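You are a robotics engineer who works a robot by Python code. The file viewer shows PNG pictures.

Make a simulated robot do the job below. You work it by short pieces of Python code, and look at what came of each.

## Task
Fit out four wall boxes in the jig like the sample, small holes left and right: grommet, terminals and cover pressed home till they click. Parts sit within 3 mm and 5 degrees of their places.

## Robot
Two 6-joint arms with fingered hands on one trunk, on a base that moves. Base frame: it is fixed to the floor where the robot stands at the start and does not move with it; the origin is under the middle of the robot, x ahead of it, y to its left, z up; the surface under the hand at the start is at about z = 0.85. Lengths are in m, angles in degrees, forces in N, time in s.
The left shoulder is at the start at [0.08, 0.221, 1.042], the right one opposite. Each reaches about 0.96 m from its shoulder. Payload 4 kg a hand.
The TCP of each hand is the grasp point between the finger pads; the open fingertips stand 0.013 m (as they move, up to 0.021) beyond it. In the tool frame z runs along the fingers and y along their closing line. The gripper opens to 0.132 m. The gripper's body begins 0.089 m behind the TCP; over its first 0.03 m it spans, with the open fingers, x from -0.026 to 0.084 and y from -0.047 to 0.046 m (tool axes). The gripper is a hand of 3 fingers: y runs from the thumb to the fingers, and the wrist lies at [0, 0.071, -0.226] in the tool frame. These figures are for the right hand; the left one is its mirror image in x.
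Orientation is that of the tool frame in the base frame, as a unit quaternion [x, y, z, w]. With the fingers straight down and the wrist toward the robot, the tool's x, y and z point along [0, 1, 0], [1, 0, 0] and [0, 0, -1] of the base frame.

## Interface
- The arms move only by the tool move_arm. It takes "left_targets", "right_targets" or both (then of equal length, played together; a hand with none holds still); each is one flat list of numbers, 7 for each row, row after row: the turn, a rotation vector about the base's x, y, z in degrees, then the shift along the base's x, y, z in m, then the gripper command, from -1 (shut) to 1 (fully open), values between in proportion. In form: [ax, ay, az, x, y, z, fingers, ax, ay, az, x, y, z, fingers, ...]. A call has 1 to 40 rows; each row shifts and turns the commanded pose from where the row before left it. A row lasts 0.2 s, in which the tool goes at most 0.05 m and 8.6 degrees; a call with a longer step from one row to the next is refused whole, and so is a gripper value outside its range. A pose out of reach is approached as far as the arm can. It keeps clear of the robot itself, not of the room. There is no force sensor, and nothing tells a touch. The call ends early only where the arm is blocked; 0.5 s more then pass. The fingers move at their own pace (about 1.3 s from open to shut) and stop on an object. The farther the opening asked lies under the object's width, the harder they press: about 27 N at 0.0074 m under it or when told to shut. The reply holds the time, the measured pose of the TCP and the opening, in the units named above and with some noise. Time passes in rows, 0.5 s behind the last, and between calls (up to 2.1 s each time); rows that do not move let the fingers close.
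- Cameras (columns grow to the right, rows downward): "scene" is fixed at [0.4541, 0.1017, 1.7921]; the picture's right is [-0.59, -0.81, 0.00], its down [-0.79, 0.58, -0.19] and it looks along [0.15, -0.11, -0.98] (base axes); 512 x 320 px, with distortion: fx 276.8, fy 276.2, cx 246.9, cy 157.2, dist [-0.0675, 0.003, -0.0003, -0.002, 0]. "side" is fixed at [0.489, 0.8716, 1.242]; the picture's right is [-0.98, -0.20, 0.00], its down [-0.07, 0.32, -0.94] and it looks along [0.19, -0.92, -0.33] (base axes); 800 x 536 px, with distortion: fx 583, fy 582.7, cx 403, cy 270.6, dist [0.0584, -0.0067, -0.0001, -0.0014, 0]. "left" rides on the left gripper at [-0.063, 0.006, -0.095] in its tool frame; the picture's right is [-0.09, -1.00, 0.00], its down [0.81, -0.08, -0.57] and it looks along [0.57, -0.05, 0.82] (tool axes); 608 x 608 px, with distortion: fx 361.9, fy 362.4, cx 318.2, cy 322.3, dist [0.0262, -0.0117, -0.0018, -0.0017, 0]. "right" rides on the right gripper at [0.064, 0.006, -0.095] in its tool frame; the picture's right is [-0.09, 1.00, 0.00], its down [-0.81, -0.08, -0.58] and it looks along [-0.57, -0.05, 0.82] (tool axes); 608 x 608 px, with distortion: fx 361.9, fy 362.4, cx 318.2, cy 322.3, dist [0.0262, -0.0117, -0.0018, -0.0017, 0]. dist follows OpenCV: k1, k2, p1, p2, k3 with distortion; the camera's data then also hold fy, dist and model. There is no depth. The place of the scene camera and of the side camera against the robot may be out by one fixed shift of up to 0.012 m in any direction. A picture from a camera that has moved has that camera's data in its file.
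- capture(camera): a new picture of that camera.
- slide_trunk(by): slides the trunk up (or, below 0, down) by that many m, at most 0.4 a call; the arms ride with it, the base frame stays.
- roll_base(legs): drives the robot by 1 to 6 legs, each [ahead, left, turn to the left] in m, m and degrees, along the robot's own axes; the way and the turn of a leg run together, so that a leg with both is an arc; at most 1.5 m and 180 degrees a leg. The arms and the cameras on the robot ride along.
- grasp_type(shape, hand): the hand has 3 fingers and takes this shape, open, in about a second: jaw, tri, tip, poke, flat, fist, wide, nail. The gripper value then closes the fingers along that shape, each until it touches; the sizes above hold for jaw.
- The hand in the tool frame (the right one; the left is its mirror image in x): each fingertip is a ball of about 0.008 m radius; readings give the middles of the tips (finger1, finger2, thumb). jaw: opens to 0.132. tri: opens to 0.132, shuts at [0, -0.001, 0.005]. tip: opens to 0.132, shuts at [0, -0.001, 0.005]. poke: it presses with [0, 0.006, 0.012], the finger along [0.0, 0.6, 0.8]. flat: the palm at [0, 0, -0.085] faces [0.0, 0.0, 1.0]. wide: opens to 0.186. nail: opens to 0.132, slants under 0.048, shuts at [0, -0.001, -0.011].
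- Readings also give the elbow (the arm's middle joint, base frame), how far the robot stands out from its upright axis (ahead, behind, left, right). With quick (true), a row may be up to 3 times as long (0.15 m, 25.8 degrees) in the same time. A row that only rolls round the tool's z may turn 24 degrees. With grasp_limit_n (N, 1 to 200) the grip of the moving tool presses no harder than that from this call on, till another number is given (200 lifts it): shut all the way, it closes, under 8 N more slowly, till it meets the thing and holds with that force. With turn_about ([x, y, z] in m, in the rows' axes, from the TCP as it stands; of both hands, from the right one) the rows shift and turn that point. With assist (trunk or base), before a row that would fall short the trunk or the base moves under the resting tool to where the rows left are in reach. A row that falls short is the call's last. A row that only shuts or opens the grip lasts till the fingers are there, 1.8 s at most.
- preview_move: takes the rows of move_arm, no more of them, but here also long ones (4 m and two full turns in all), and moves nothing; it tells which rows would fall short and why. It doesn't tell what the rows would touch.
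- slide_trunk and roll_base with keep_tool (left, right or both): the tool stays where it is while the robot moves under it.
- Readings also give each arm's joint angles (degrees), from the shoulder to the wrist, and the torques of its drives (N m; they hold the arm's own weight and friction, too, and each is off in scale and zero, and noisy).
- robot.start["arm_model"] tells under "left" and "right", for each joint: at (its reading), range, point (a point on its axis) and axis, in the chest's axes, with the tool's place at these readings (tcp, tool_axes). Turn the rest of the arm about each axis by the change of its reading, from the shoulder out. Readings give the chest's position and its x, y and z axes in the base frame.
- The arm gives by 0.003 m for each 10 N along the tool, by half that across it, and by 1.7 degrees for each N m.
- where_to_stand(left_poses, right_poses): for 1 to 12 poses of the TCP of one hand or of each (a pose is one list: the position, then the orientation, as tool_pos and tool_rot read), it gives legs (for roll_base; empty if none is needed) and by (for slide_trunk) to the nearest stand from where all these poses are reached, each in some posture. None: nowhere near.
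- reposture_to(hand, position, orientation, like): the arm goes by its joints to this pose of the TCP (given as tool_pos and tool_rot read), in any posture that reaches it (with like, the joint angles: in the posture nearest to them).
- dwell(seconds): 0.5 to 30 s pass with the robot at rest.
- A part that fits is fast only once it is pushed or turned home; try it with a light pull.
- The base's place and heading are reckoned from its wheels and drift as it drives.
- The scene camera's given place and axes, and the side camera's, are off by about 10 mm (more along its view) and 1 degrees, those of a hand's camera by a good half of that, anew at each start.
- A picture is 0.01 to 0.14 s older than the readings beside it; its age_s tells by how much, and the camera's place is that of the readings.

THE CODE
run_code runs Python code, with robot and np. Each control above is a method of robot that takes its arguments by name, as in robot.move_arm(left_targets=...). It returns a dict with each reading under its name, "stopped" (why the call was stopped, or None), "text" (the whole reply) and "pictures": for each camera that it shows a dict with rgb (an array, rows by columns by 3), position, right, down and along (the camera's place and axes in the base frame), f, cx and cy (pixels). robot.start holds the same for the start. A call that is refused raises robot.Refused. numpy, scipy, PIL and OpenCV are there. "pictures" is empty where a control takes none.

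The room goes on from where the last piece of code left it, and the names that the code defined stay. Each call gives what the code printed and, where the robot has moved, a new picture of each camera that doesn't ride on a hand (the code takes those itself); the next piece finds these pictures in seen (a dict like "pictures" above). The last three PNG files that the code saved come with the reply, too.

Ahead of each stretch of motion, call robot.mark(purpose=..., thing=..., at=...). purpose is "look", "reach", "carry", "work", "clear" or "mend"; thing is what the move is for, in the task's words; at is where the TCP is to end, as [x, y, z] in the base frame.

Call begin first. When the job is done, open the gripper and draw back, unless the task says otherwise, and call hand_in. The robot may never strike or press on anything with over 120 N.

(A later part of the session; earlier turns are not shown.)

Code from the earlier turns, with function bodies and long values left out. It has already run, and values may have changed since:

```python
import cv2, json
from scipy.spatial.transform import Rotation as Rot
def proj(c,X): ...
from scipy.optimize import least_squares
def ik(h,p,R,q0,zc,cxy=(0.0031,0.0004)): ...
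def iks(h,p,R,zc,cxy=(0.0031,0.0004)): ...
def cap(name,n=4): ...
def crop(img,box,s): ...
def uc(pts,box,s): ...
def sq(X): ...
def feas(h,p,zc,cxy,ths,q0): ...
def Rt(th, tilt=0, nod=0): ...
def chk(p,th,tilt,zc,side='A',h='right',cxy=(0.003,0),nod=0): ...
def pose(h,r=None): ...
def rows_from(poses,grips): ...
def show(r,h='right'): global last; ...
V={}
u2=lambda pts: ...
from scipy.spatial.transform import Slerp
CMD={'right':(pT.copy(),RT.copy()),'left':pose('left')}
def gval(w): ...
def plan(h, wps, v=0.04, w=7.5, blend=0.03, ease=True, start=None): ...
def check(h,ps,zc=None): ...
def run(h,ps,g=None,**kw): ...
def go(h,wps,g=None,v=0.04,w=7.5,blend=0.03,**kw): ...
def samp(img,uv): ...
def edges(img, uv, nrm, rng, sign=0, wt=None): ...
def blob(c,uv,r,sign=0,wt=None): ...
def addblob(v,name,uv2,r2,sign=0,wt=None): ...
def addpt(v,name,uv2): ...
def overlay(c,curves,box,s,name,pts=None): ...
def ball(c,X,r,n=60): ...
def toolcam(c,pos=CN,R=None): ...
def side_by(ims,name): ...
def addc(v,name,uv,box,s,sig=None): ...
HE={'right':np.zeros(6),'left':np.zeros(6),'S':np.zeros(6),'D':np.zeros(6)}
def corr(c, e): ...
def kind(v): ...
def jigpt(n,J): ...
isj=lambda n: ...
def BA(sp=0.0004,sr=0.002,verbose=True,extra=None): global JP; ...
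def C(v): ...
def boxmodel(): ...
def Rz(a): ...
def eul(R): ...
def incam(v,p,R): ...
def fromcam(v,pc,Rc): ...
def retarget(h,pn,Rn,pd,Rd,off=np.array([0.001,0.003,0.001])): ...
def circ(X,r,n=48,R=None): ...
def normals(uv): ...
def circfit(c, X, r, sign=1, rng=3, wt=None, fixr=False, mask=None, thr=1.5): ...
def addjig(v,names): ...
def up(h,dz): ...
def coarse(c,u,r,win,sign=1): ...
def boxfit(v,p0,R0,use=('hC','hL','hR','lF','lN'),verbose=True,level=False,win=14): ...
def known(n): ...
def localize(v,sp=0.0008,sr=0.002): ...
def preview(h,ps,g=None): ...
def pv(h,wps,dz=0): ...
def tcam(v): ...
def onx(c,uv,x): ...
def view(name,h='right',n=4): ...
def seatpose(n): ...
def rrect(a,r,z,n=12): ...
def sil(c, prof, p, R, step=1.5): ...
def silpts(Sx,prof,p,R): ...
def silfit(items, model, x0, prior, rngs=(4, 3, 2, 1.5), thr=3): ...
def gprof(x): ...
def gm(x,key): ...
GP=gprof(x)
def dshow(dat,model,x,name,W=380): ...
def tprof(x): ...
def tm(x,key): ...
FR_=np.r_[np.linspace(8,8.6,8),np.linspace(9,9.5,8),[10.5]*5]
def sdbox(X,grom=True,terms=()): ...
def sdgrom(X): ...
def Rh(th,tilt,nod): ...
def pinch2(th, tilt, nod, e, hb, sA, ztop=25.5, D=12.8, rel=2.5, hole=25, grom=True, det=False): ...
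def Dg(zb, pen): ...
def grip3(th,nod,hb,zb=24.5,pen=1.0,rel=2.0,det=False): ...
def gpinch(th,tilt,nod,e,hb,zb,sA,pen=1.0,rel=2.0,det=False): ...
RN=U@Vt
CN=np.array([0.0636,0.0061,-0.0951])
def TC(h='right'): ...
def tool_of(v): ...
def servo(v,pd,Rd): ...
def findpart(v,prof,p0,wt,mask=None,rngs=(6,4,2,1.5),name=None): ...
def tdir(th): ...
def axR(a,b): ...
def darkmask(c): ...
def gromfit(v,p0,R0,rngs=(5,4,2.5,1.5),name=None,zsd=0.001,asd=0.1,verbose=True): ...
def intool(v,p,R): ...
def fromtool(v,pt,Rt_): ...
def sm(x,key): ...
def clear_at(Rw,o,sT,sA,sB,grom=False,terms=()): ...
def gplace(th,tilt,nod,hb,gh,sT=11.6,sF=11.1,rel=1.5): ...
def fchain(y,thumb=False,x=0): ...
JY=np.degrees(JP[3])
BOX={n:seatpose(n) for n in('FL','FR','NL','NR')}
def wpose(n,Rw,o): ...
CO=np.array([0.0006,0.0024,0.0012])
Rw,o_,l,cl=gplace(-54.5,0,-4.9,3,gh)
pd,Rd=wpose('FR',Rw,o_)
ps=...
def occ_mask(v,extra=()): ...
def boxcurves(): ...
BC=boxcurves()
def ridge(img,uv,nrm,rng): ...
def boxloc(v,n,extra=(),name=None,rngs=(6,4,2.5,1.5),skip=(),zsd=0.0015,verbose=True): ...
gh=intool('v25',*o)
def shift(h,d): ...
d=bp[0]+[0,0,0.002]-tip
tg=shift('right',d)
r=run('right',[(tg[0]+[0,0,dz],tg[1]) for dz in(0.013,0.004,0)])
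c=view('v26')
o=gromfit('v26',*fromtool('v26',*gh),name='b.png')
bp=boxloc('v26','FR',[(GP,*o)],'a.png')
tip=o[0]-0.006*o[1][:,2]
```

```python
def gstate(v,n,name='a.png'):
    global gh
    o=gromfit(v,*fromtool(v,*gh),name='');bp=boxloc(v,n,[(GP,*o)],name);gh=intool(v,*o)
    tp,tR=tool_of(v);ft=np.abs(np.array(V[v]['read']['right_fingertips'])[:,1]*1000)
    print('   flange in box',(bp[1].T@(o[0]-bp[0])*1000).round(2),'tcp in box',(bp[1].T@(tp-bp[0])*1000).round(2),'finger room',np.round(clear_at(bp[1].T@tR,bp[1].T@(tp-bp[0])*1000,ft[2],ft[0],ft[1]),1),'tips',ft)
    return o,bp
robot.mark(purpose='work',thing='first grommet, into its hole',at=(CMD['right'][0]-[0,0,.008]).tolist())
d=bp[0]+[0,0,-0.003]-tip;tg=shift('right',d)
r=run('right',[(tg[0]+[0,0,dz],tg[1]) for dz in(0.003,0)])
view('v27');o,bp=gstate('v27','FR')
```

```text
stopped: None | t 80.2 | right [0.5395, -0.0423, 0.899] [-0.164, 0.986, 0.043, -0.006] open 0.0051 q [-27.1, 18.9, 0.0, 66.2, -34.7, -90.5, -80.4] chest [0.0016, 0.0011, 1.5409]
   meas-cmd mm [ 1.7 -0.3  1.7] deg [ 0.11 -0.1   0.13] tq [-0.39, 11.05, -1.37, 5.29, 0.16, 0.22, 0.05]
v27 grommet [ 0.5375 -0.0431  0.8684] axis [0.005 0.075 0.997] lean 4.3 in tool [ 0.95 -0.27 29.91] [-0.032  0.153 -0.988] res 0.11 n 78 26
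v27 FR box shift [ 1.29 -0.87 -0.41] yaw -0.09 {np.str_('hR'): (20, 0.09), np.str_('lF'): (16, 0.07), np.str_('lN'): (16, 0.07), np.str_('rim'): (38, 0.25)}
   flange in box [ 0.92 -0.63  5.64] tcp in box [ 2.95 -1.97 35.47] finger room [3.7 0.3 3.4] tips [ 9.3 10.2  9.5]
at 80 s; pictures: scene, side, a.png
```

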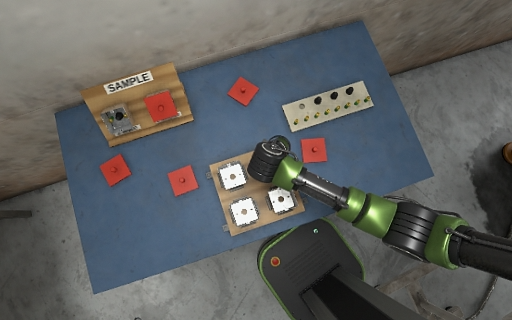

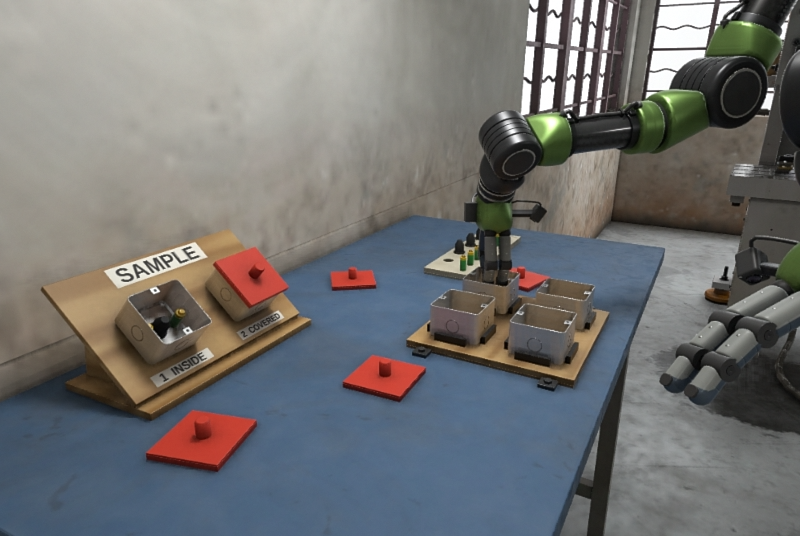

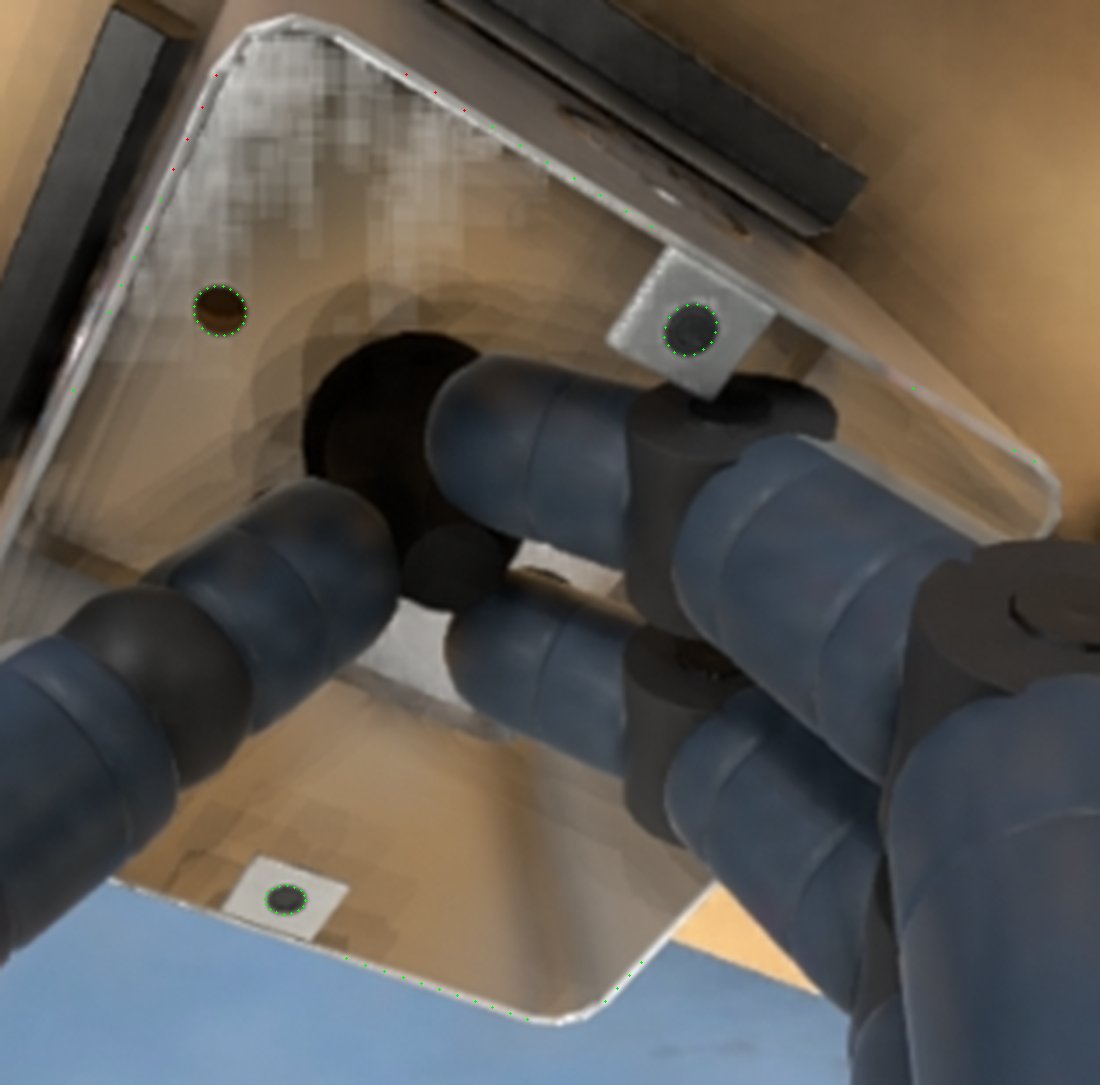

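```python
tip=o[0]-0.006*o[1][:,2];e=bp[0]-tip;print(e)
robot.mark(purpose='mend',thing='first grommet, over its hole',at=(CMD['right'][0]+[e[0],e[1],0.0035]).tolist())
r=run('right',[shift('right',[e[0]*0.3,e[1]*0.3,0.0035]),shift('right',[e[0],e[1],0.004])])
view('v28');o,bp=gstate('v28','FR');tip=o[0]-0.006*o[1][:,2];print('stub tip in box',(bp[1].T@(tip-bp[0])*1000).round(2))
```

```text
[-0.0007  0.0013  0.0003]
stopped: None | t 81.3 | right [0.5372, -0.0412, 0.9001] [-0.164, 0.986, 0.042, -0.007] open 0.005 q [-27.2, 18.7, 0.0, 66.8, -34.7, -91.0, -80.5] chest [0.0023, 0.0006, 1.5392]
   meas-cmd mm [ 0.  -0.5 -1.2] deg [-0.02 -0.01  0.14] tq [-0.14, 13.81, -0.94, 6.26, -0.34, -0.08, 0.01]
v28 grommet [ 0.5359 -0.0444  0.8682] axis [-0.016  0.19   0.982] lean 11.0 in tool [ 1.2  -3.17 31.46] [-0.05   0.269 -0.962] res 0.10 n 86 13
v28 FR box shift [ 0.22 -0.32 -0.17] yaw -0.43 {np.str_('hR'): (20, 0.11), np.str_('lF'): (16, 0.11), np.str_('lN'): (12, 0.05), np.str_('rim'): (40, 0.13)}
   flange in box [ 0.92 -2.49  5.24] tcp in box [ 1.54 -1.47 36.85] finger room [ 4.2 -0.7  4.2] tips [ 8.8  9.1 10.7]
stub tip in box [ 1.35 -3.55 -0.65]
at 81 s; pictures: scene, side, a.png
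```

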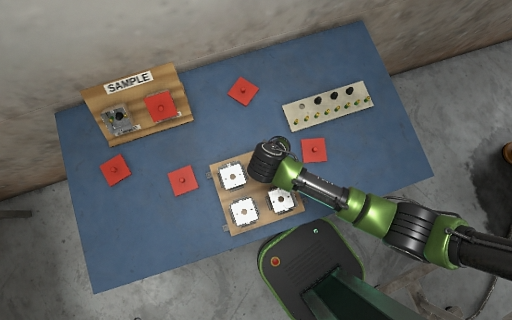

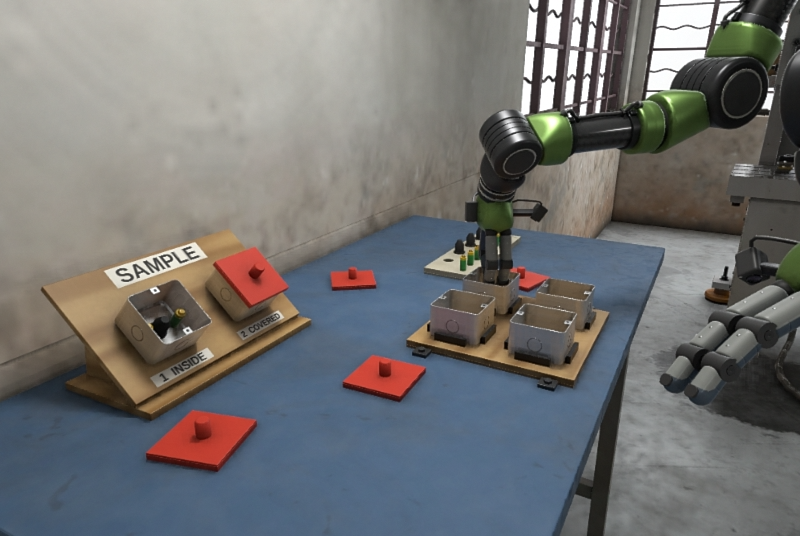

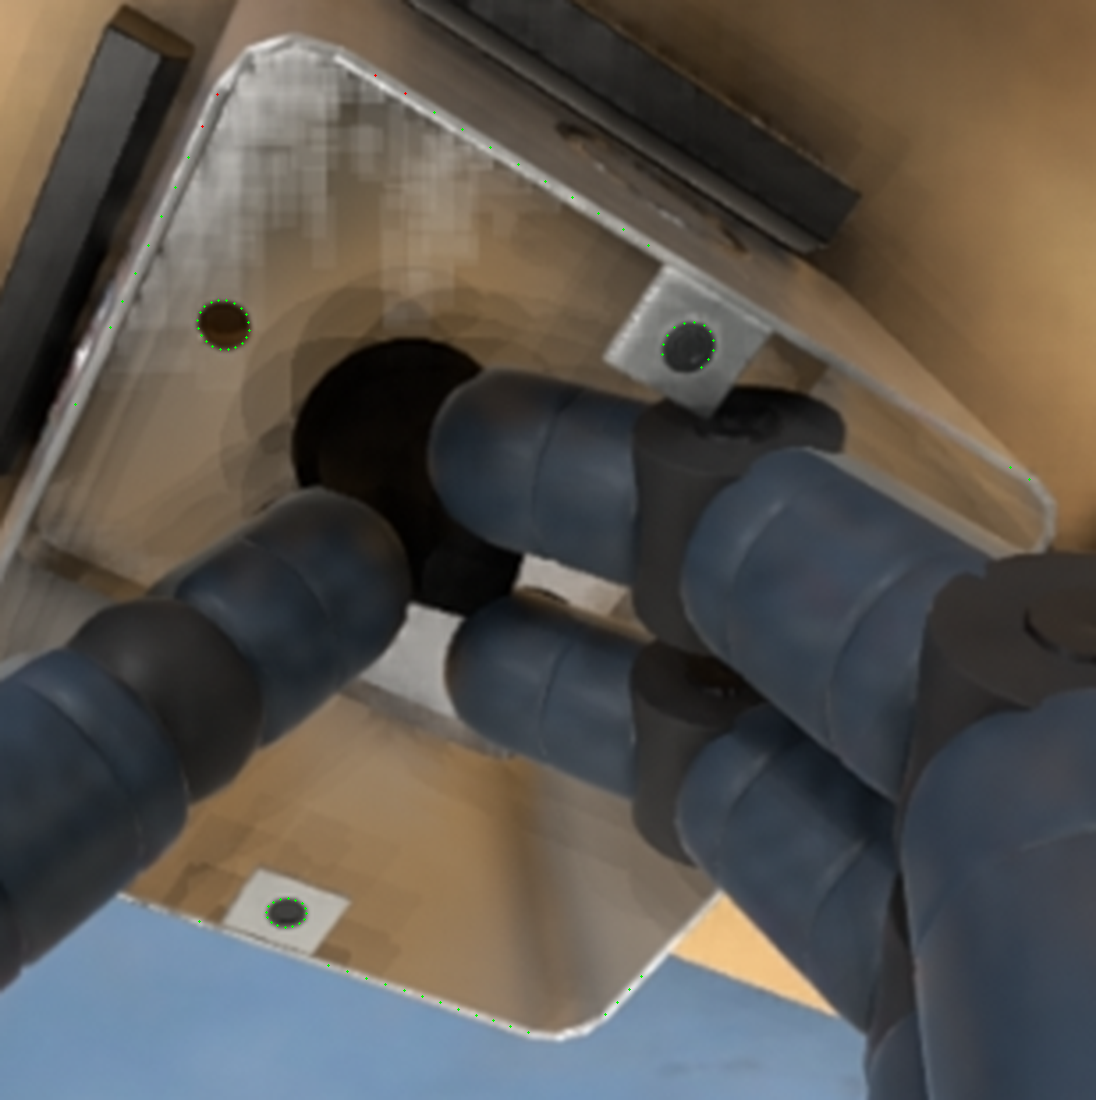

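```python
e=bp[0]-tip;print(e)
r=run('right',[shift('right',[e[0]*f_,e[1]*f_,0.0005]) for f_ in(0.35,0.7,0.95)])
view('v29');o,bp=gstate('v29','FR');tip=o[0]-0.006*o[1][:,2];print('stub tip in box',(bp[1].T@(tip-bp[0])*1000).round(2))
im=crop(np.clip(255*(V['v29']['rgb']/255)**0.55,0,255),(250,200,400,350),6);im.save('b.png')
```

```text
[-0.0002  0.0038  0.0007]
stopped: None | t 82.5 | right [0.538, -0.0385, 0.9005] [-0.164, 0.986, 0.043, -0.007] open 0.002 q [-27.6, 19.1, 0.0, 66.4, -34.6, -91.1, -80.2] chest [0.0019, 0.0003, 1.5393]
   meas-cmd mm [ 1.1 -1.4 -1.3] deg [0.09 0.01 0.13] tq [-0.15, 13.04, -1.39, 6.89, -0.13, 0.37, 0.1]
v29 grommet [ 0.5349 -0.0434  0.8682] axis [-0.028  0.312  0.95 ] lean 18.3 in tool [ 2.56 -5.4  31.6 ] [-0.077  0.387 -0.919] res 0.10 n 88 3
v29 FR box shift [0.07 0.62 0.02] yaw -0.03 {np.str_('hR'): (6, 0.84), np.str_('lF'): (16, 0.09), np.str_('lN'): (11, 0.15), np.str_('rim'): (30, 0.64)}
   flange in box [ 0.06 -2.72  5.08] tcp in box [ 0.55  0.83 37.04] finger room [ 7.2 -0.1  3.6] tips [8.8 7.  9. ]
stub tip in box [ 0.76 -4.46 -0.61]
at 83 s; pictures: scene, side, a.png, b.png
```

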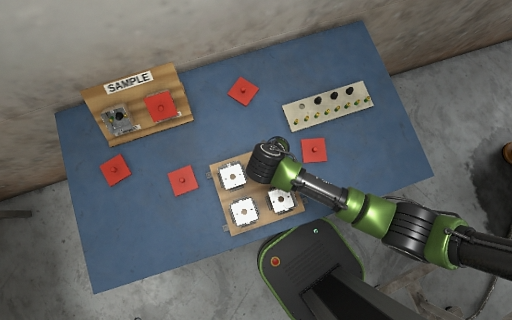

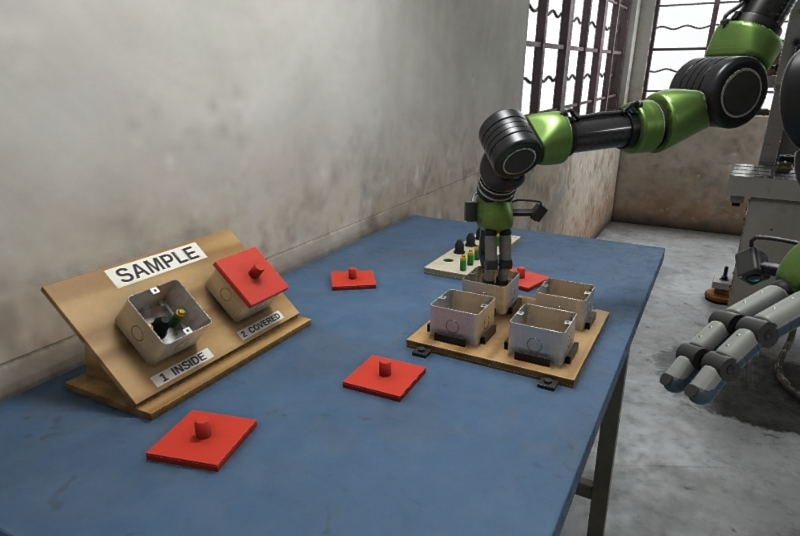

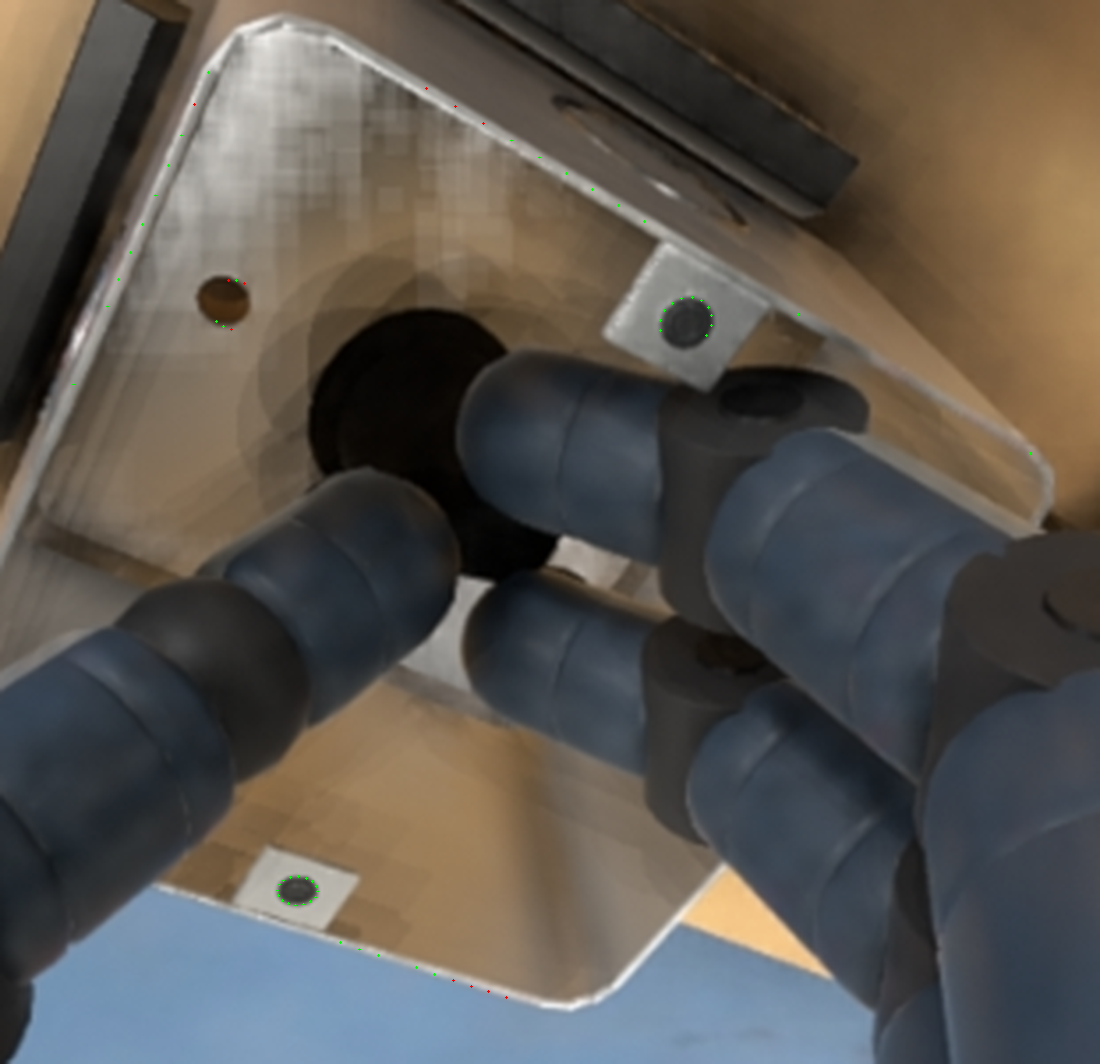

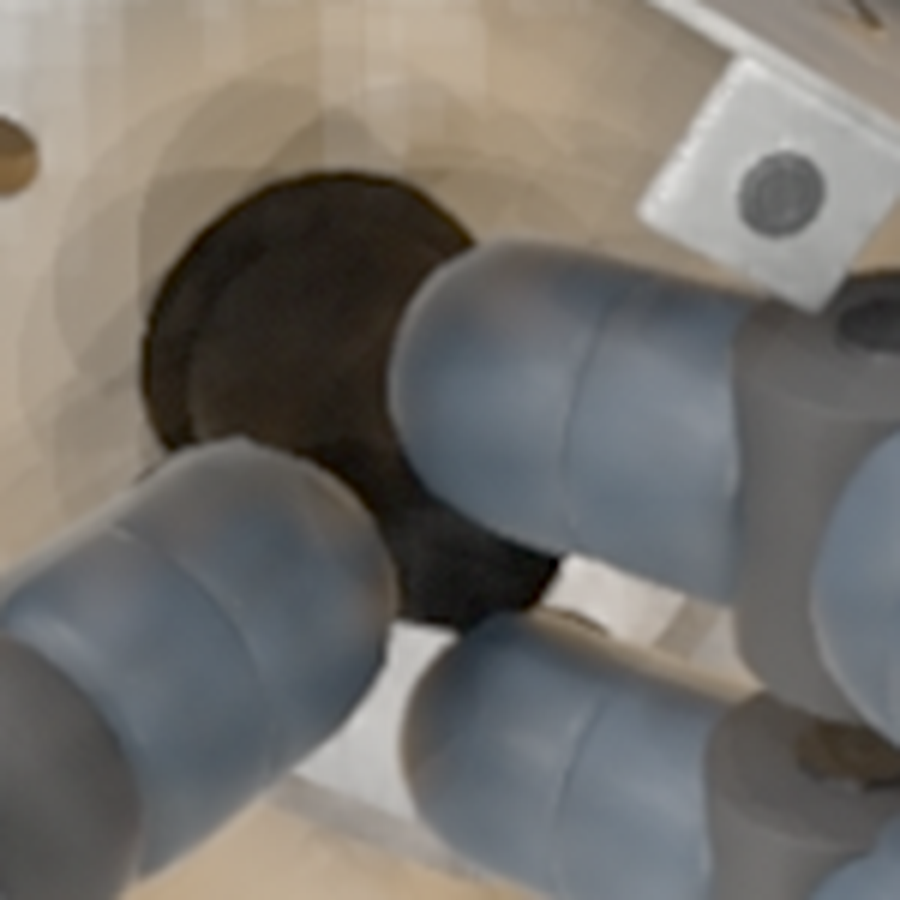

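```python
robot.mark(purpose='mend',thing='first grommet, let go',at=up('right',0.03)[0].tolist())
r=run('right',[up('right',dz) for dz in(0.004,0.014,0.032)],g=[-1,gval(0.012),gval(0.03)])
c=view('v30');crop(np.clip(255*(c['rgb']/255)**0.7,0,255),(150,100,480,430),3.5).save('b.png')
oW=(o[0].copy(),o[1].copy())
o=gromfit('v30',*oW,name='c.png',rngs=(7,5,3,2,1.5));bp=boxloc('v30','FR',[(GP,*o)],'a.png')
print('flange in box',(bp[1].T@(o[0]-bp[0])*1000).round(2),'axis',bp[1].T@o[1][:,2])
```

```text
stopped: None | t 83.8 | right [0.5389, -0.0371, 0.933] [-0.164, 0.986, 0.042, -0.007] open 0.0297 q [-27.7, 18.2, 0.0, 73.0, -34.8, -96.0, -83.4] chest [0.0026, 0.0005, 1.5392]
   meas-cmd mm [ 2.  -0.  -0.8] deg [-0.02 -0.01  0.14] tq [0.2, 13.98, -0.69, 6.48, -0.37, -0.09, -0.11]
v30 grommet [ 0.5364 -0.0429  0.8671] axis [-0.008  0.454  0.891] lean 27.0 in tool [ 1.87 -9.34 64.78] [-0.141  0.506 -0.851] res 0.09 n 155 10
v30 FR box shift [0.58 0.26 0.01] yaw 0.02 {np.str_('hL'): (7, 0.2), np.str_('hR'): (20, 0.04), np.str_('lF'): (16, 0.12), np.str_('lN'): (16, 0.12), np.str_('rim'): (62, 0.02)}
flange in box [ 0.83 -1.59  3.93] axis [-0.1389  0.4326  0.8908]
at 84 s; pictures: scene, side, b.png, c.png, a.png
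```

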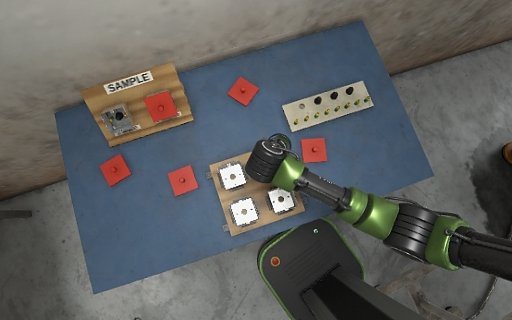

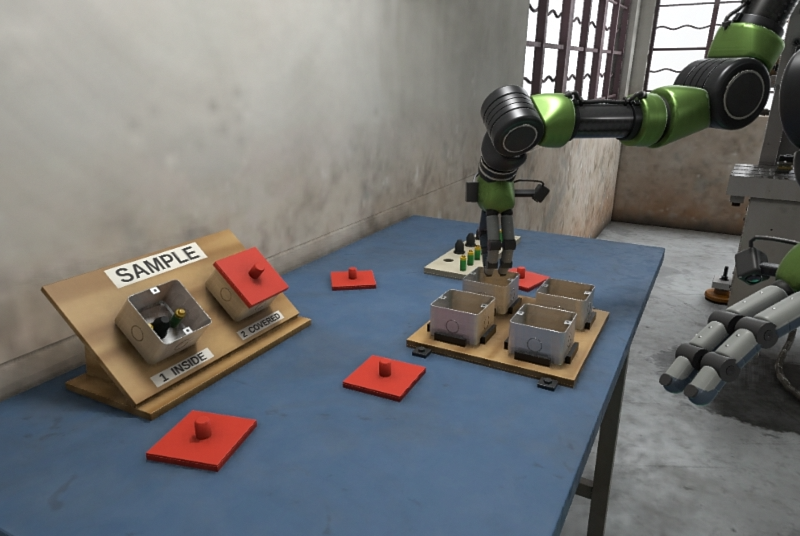

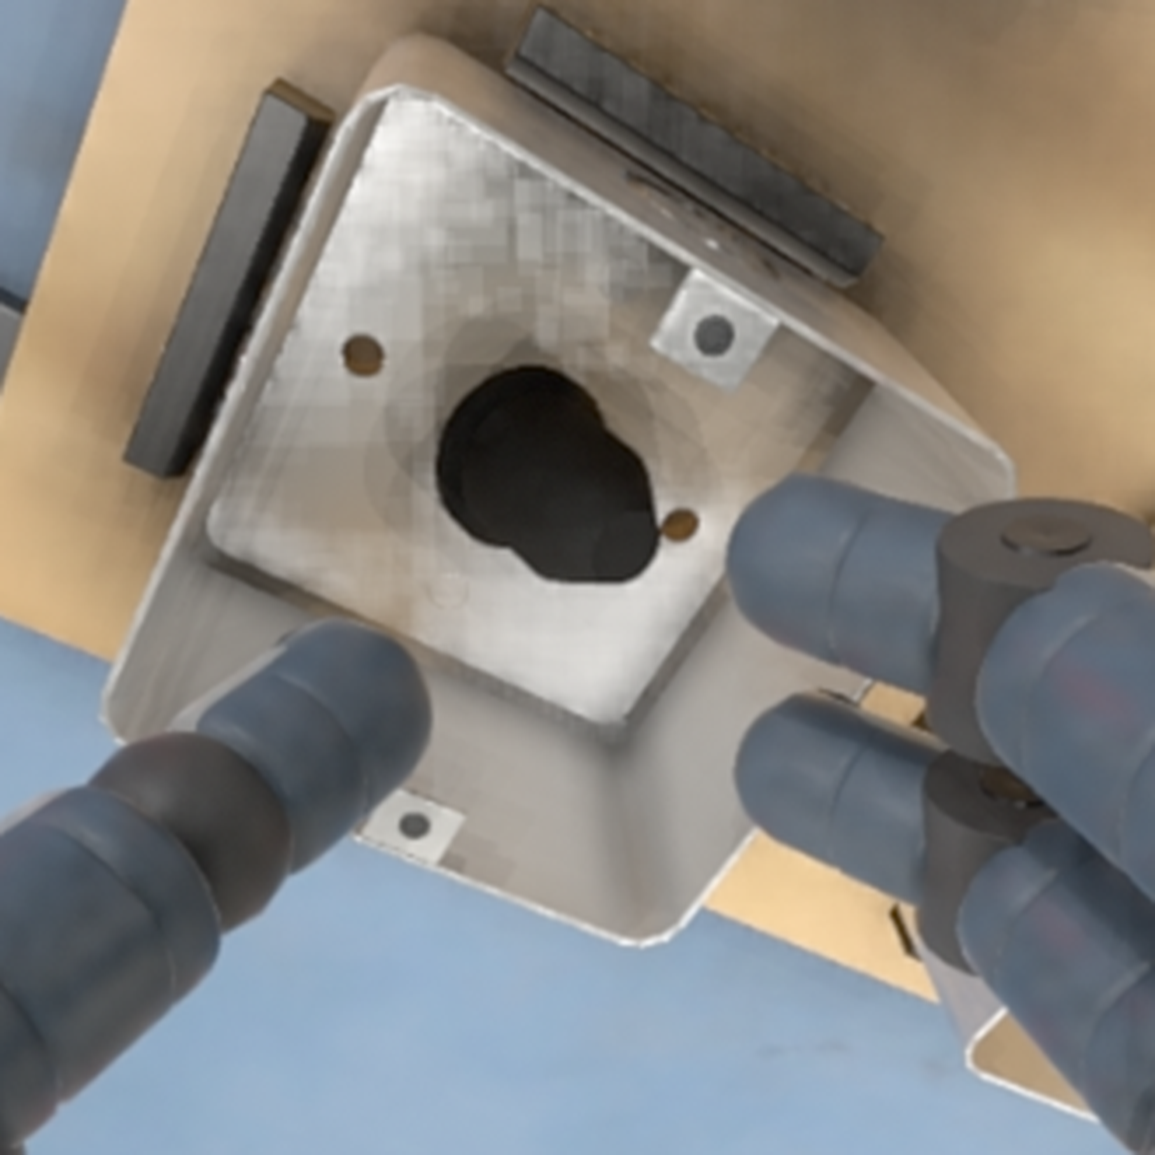

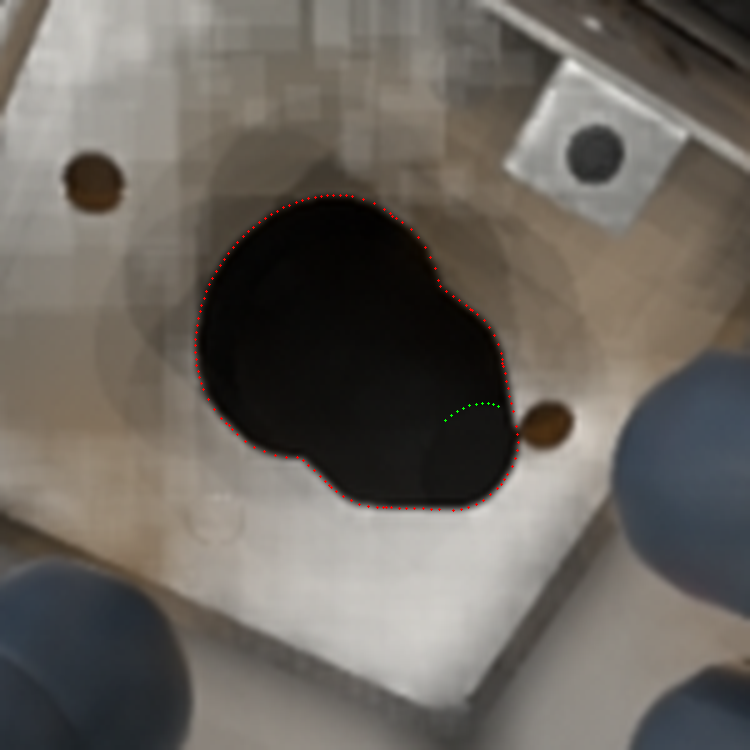

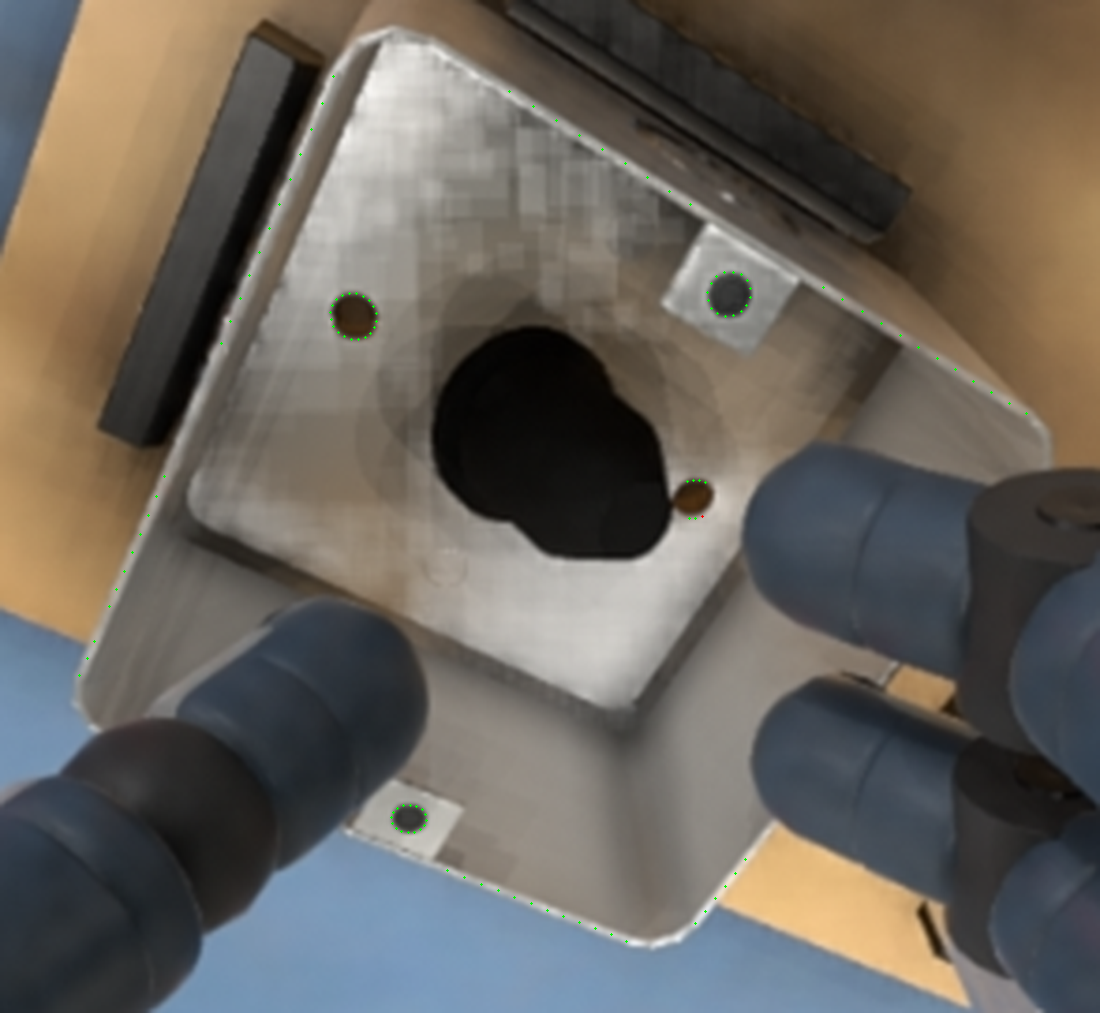

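```python
G30=(bp[1].T@(o[0]-bp[0])*1000,bp[1].T@o[1]);BP30=bp
for v in('v25','v26','v27','v28','v29','v30'):
    b_=boxloc(v,'FR',[(GP,*o)],verbose=False);p,R=tool_of(v)
    print(v,'cmd',(V[v]['cmd'][0]*1000).round(1),'act-cmd',((p-b_[0]+BOX['FR'][0]-V[v]['cmd'][0])*1000).round(2),'read-cmd',((V[v]['tool'][0]-V[v]['cmd'][0])*1000).round(1),V[v]['read']['chest position'])
print('thumb open',onx(corr(toolcam(V['v20'],CN,RN),HE['right']),u2([(185,672)]),0.0)*1000,onx(corr(toolcam(V['v20'],CN,RN),HE['right']),u2([(65,805)]),0.011)*1000,fchain(75,True)[[0,7,15]])
def stick(th,tilt,nod,tipc,s=75):
    Rw=Rh(th,tilt,nod);o_=np.array(tipc,float)-Rw@fchain(s,True)[0];return Rw,o_
def allclear(n,Rw,o_,s=75):
    p,R=BOX[n];out=[]
    for t,x in((True,0),(False,12),(False,-12)):
        X=(o_+fchain(s,t,x)@Rw.T)@R.T+p*1000
        out.append(min(float((sdbox((X-BOX[m][0]*1000)@BOX[m][1],False)-FR_).min()) for m in BOX))
    return np.round(out,1)
for th in(-55,-70):
  for nod in(-20,-25,-30):
    for tipc in[(-6,23,28),(4,-25,10),(0,0,36)]:
        Rw,o_=stick(th,0,nod,tipc);pd,Rd=wpose('FR',Rw,o_)
        print(th,nod,tipc,allclear('FR',Rw,o_),chk(pd,JY+th,0,1.539,nod=nod))
```

```text
v25 cmd [538.2 -41.5 927.1] act-cmd [-0.64 -1.23 -0.64] read-cmd [ 0.  -0.9 -0.5] [0.0034, 0.0003, 1.5395]
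v26 cmd [538.1 -42.6 902.2] act-cmd [-0.13 -1.98 -1.13] read-cmd [ 2.  -0.2 -1.1] [0.0034, 0.0005, 1.5395]
v27 cmd [537.8 -42.  897.3] act-cmd [-0.06 -2.12  1.34] read-cmd [ 1.7 -0.3  1.7] [0.0016, 0.0011, 1.5409]
v28 cmd [537.2 -40.7 901.3] act-cmd [-0.6  -2.56 -1.27] read-cmd [ 0.  -0.5 -1.2] [0.0023, 0.0006, 1.5392]
v29 cmd [536.9 -37.1 901.8] act-cmd [-0.65 -3.66 -1.58] read-cmd [ 1.1 -1.4 -1.3] [0.0019, 0.0003, 1.5393]
v30 cmd [536.9 -37.1 933.8] act-cmd [-0.65 -1.87 -1.35] read-cmd [ 2.  -0.  -0.8] [0.0026, 0.0005, 1.5392]
thumb open [[  0.     -71.5482  -8.6718]] [[ 11.     -58.374  -47.9341]] [[  0.  -75.    3.9]
 [  0.  -70.  -16. ]
 [  0.  -56.  -48. ]]
-55 -20 (-6, 23, 28) [ 5.5 21.8 21.8] ok [-31, 20, 68, -19, -93, -78] el 1.20
-55 -20 (4, -25, 10) [ 1.   3.7 11. ] ok [-26, 16, 71, -20, -90, -82] el 1.19
-55 -20 (0, 0, 36) [18.3 30.1 31. ] ok [-28, 18, 73, -20, -95, -81] el 1.20
-55 -25 (-6, 23, 28) [ 5.5 33.5 34.3] ok [-28, 20, 70, -15, -92, -81] el 1.20
-55 -25 (4, -25, 10) [-1.2 16.6 21.7] ok [-23, 16, 73, -15, -90, -85] el 1.19
-55 -25 (0, 0, 36) [17.4 41.7 43.5] ok [-26, 17, 75, -15, -94, -83] el 1.19
-55 -30 (-6, 23, 28) [ 5.5 45.1 46.4] ok [-25, 19, 71, -10, -92, -83] el 1.20
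-55 -30 (4, -25, 10) [-3.9 29.5 33.3] ok [-20, 15, 74, -10, -89, -88] el 1.19
-55 -30 (0, 0, 36) [16.5 53.1 55.6] ok [-23, 17, 76, -10, -94, -86] el 1.19
-70 -20 (-6, 23, 28) [ 5.5 25.9 22. ] ok [-30, 23, 64, -18, -96, -64] el 1.21
-70 -20 (4, -25, 10) [ 0.8 13.4  3.9] ok [-25, 19, 68, -18, -94, -68] el 1.20
-70 -20 (0, 0, 36) [18.6 35.4 29.4] ok [-28, 21, 69, -18, -98, -67] el 1.20
-70 -25 (-6, 23, 28) [ 5.5 37.5 33.7] ok [-28, 21, 68, -14, -95, -66] el 1.20
-70 -25 (4, -25, 10) [-1.8 20.7 16. ] ok [-23, 17, 71, -14, -93, -70] el 1.19
-70 -25 (0, 0, 36) [18.2 45.5 41.5] ok [-25, 19, 72, -14, -97, -69] el 1.20
-70 -30 (-6, 23, 28) [ 5.5 49.  45.2] ok [-25, 19, 71, -9, -94, -68] el 1.20
-70 -30 (4, -25, 10) [-4.8 30.  27.9] ok [-20, 16, 73, -10, -92, -73] el 1.19
-70 -30 (0, 0, 36) [17.6 55.8 53.1] ok [-23, 18, 75, -9, -96, -71] el 1.19
at 84 s; pictures: none, as the robot has not moved
```

```python
def pathclear(ps,ss,grom=()):
    out=[]
    for (p,R),s in zip(ps,ss):
        m_=99
        for s_ in np.atleast_1d(s):
          for t,x in((True,0),(False,12),(False,-12)):
            X=(p-CO)*1000+fchain(s_,t,x)@R.T
            m_=min(m_,min(float((sdbox((X-BOX[m][0]*1000)@BOX[m][1],m in grom)-FR_).min()) for m in BOX))
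        out.append(round(m_,1))
    return out
CO=np.array([0.0006,0.0019,0.0012])
def stickcmd(n,tipc,ori=(-58,3,-21)):
    pd,Rd=wpose(n,*stick(*ori,tipc));return pd+CO,Rd
u_=np.array([-0.306,0.952,0])
A0=stickcmd('FR',u_*25.7+[0,0,66])
ps=plan('right',[(CMD['right'][0]+[0,0,0.012],Slerp([0,1],Rot.from_matrix([CMD['right'][1],A0[1]]))(0.15).as_matrix()),A0],v=0.016,w=5,blend=0.005)
print(len(ps),pathclear(ps,[(23,50,75)]*len(ps)));check('right',ps)
robot.mark(purpose='mend',thing='first grommet, set upright with the thumb',at=stickcmd('FR',u_*25.7+[0,0,24.5])[0].tolist())
ps+=[stickcmd('FR',u_*25.7+[0,0,z]) for z in(56,46)]
r=run('right',ps,g=1)
def thumbstate(v,n,G=None,name='a.png',extra=()):
    ex=list(extra)
    if G is not None: ex.append((GP,BOX[n][0]+BOX[n][1]@G[0]/1000,BOX[n][1]@G[1]))
    bp=boxloc(v,n,ex,name);tp,tR=tool_of(v);T=bp[1].T@(tp+tR@np.array([0,-0.0749,0.004])-bp[0])*1000
    print('   thumb ball in box',T.round(2),V[v]['read']['right_fingertips'][2])
    return bp,T
c=view('v31');bp,T=thumbstate('v31','FR',G30);crop(c['rgb'],(0,0,608,608),2).save('b.png');print(u_*25.7)
```

```text
8 [11.5, 13.5, 10.4, 15.5, 15.7, 19.2, 16.4, 12.8]
ik err 0.0000 min [ -30.   18.   71.  -33. -102.  -84.] max [-27.  23.  75. -18. -97. -78.]
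stopped: None | t 86.3 | right [0.5198, 0.0525, 0.9397] [-0.128, 0.974, 0.177, -0.053] open 0.1313 q [-30.0, 23.1, 0.0, 67.7, -17.8, -98.3, -77.6] chest [0.0026, 0.0007, 1.5392]
   meas-cmd mm [ 0.7 -0.3 -1.1] deg [-0.03  0.33  0.34] tq [0.35, 14.38, -1.53, 6.58, -0.13, 0.07, 0.04]
v31 FR box shift [ 0.62  0.68 -1.11] yaw -0.04 {np.str_('hL'): (12, 0.09), np.str_('lN'): (16, 0.08), np.str_('rim'): (8, 0.24)}
   thumb ball in box [-8.47 24.71 45.92] [0.0, -0.0753, 0.0042]
[-7.8642 24.4664  0.    ]
at 86 s; pictures: scene, side, a.png, b.png
```

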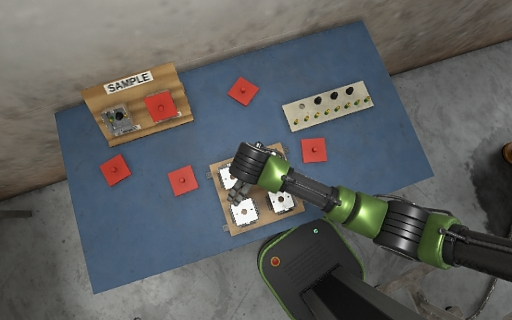

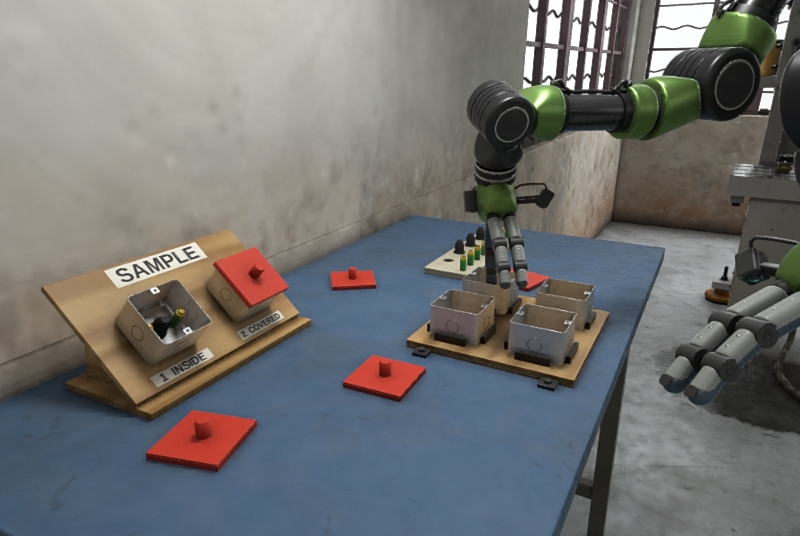

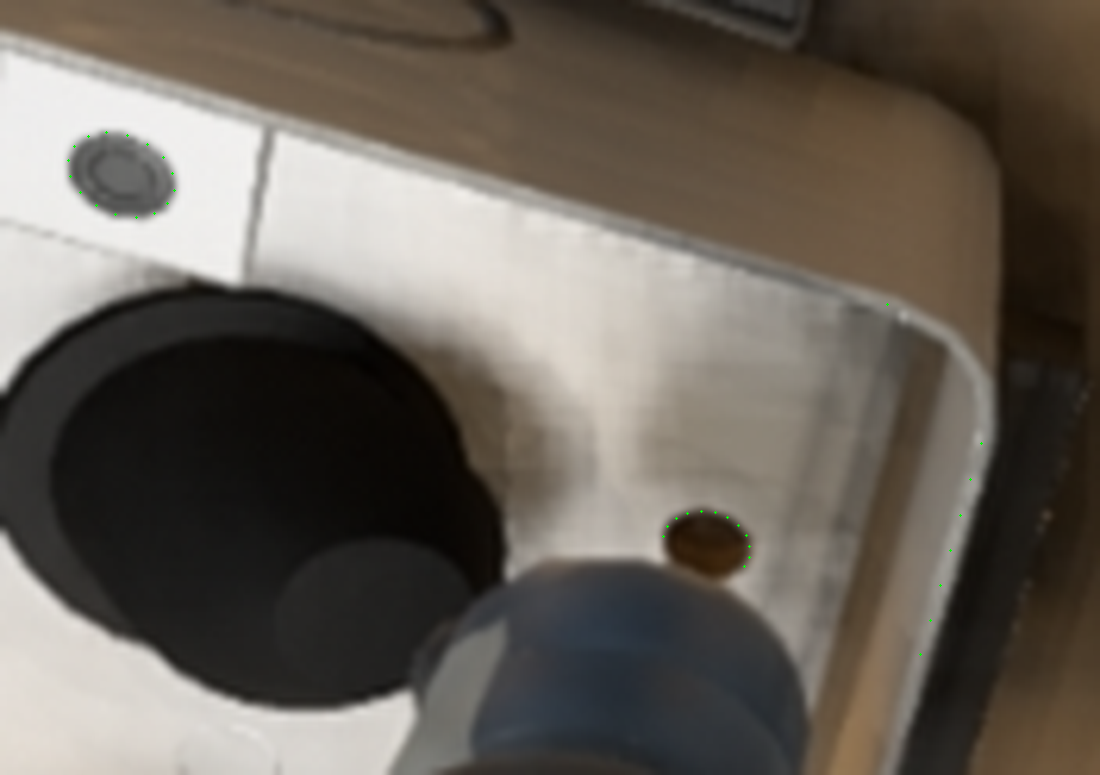

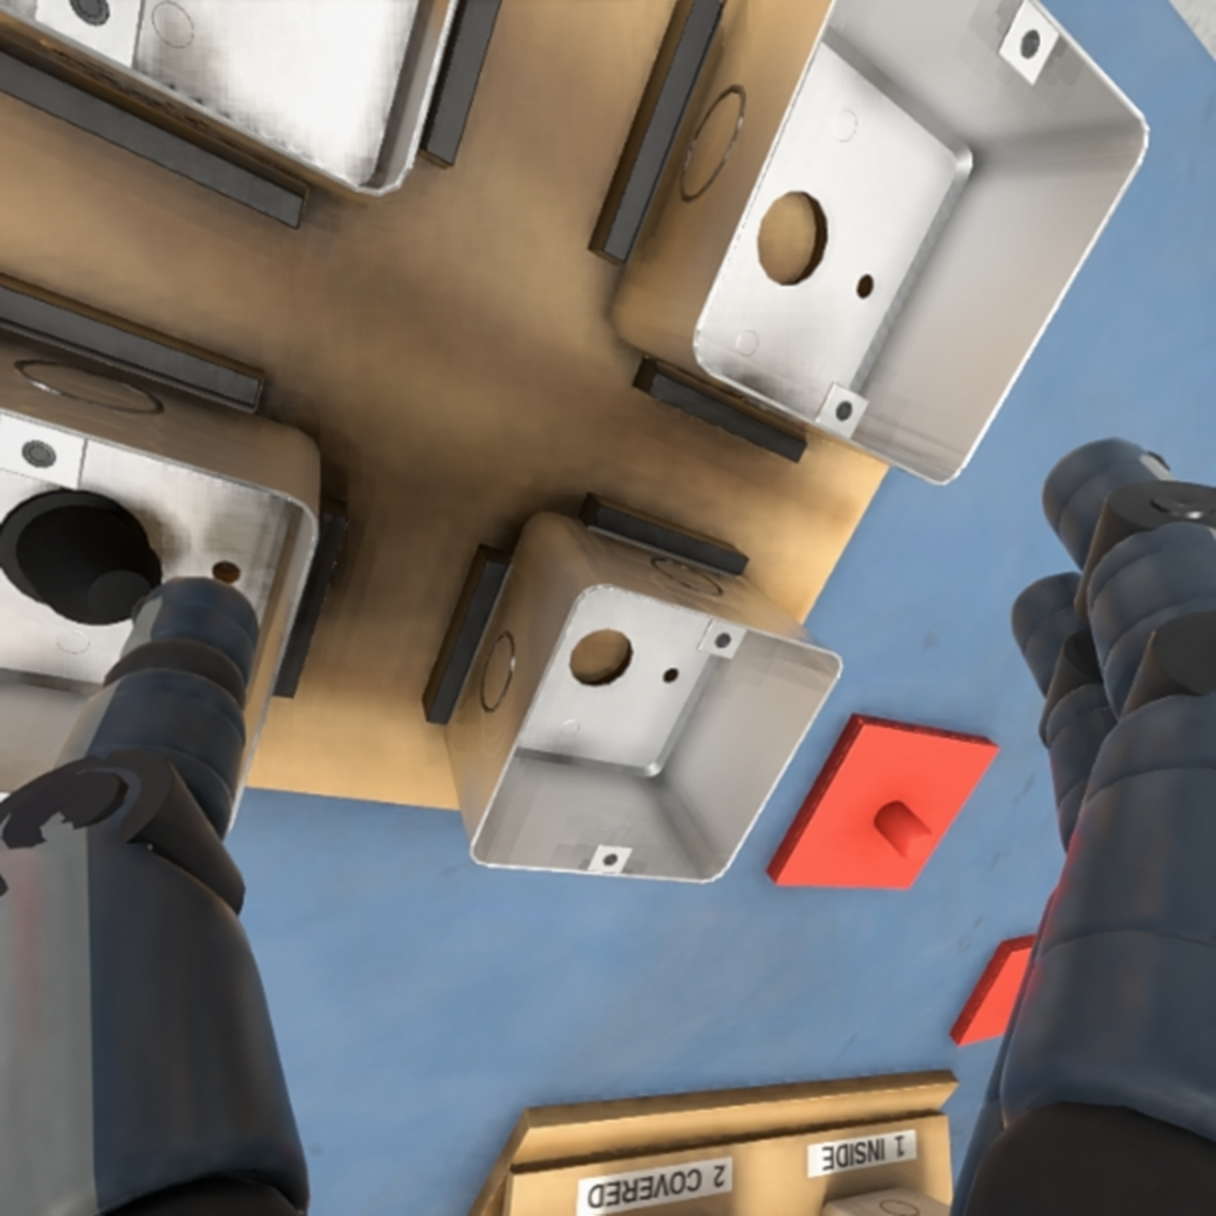

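```python
def gbox(v,bp,G,name='c.png',rngs=(7,5,3,2,1.5)):
    o=gromfit(v,bp[0]+bp[1]@G[0]/1000,bp[1]@G[1],name=name,rngs=rngs,verbose=False)
    G=(bp[1].T@(o[0]-bp[0])*1000,bp[1].T@o[1]);print('   flange in box',G[0].round(2),'axis',G[1][:,2].round(3),'lean %.1f'%np.degrees(np.arccos(G[1][2,2])));return G
G31=gbox('v31',bp,G30,'')
def thumbpath(n,T,pts,h='right'):
    return [(CMD[h][0]+BOX[n][1]@(np.array(q,float)-T)/1000,CMD[h][1]) for q in pts]
g0=G31[0]*[1,1,0]+u_*1.8
pts=[g0+u_*a+[0,0,z] for a,z in[(25.7,35),(25.5,26),(23.5,24.5),(21,25.3),(18.5,26.6),(16,28),(14,29.3),(12.5,30.4)]]
r=run('right',thumbpath('FR',T,pts))
c=view('v32');bp,T=thumbstate('v32','FR',G31,None);crop(np.clip(255*(c['rgb']/255)**0.7,0,255),(0,170,220,390),5).save('b.png')
```

```text
flange in box [ 0.72 -1.81  4.3 ] axis [-0.138  0.431  0.892] lean 26.9
stopped: None | t 88.3 | right [0.52, 0.0385, 0.9233] [-0.127, 0.975, 0.176, -0.052] open 0.1313 q [-28.5, 22.3, 0.0, 66.2, -17.9, -95.8, -78.2] chest [0.0027, 0.0007, 1.5392]
   meas-cmd mm [-0.  -0.6 -2. ] deg [-0.16  0.21  0.2 ] tq [-0.04, 14.52, -1.36, 6.47, -0.21, -0.1, -0.04]
v32 FR box shift [ 0.63 -1.62 -1.21] yaw 0.00 {np.str_('hL'): (20, 0.21), np.str_('hR'): (1, 0.09), np.str_('lN'): (16, 0.1), np.str_('rim'): (18, 0.25)}
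   thumb ball in box [-3.56 11.26 30.34] [0.0, -0.0753, 0.0042]
at 88 s; pictures: scene, side, b.png
```

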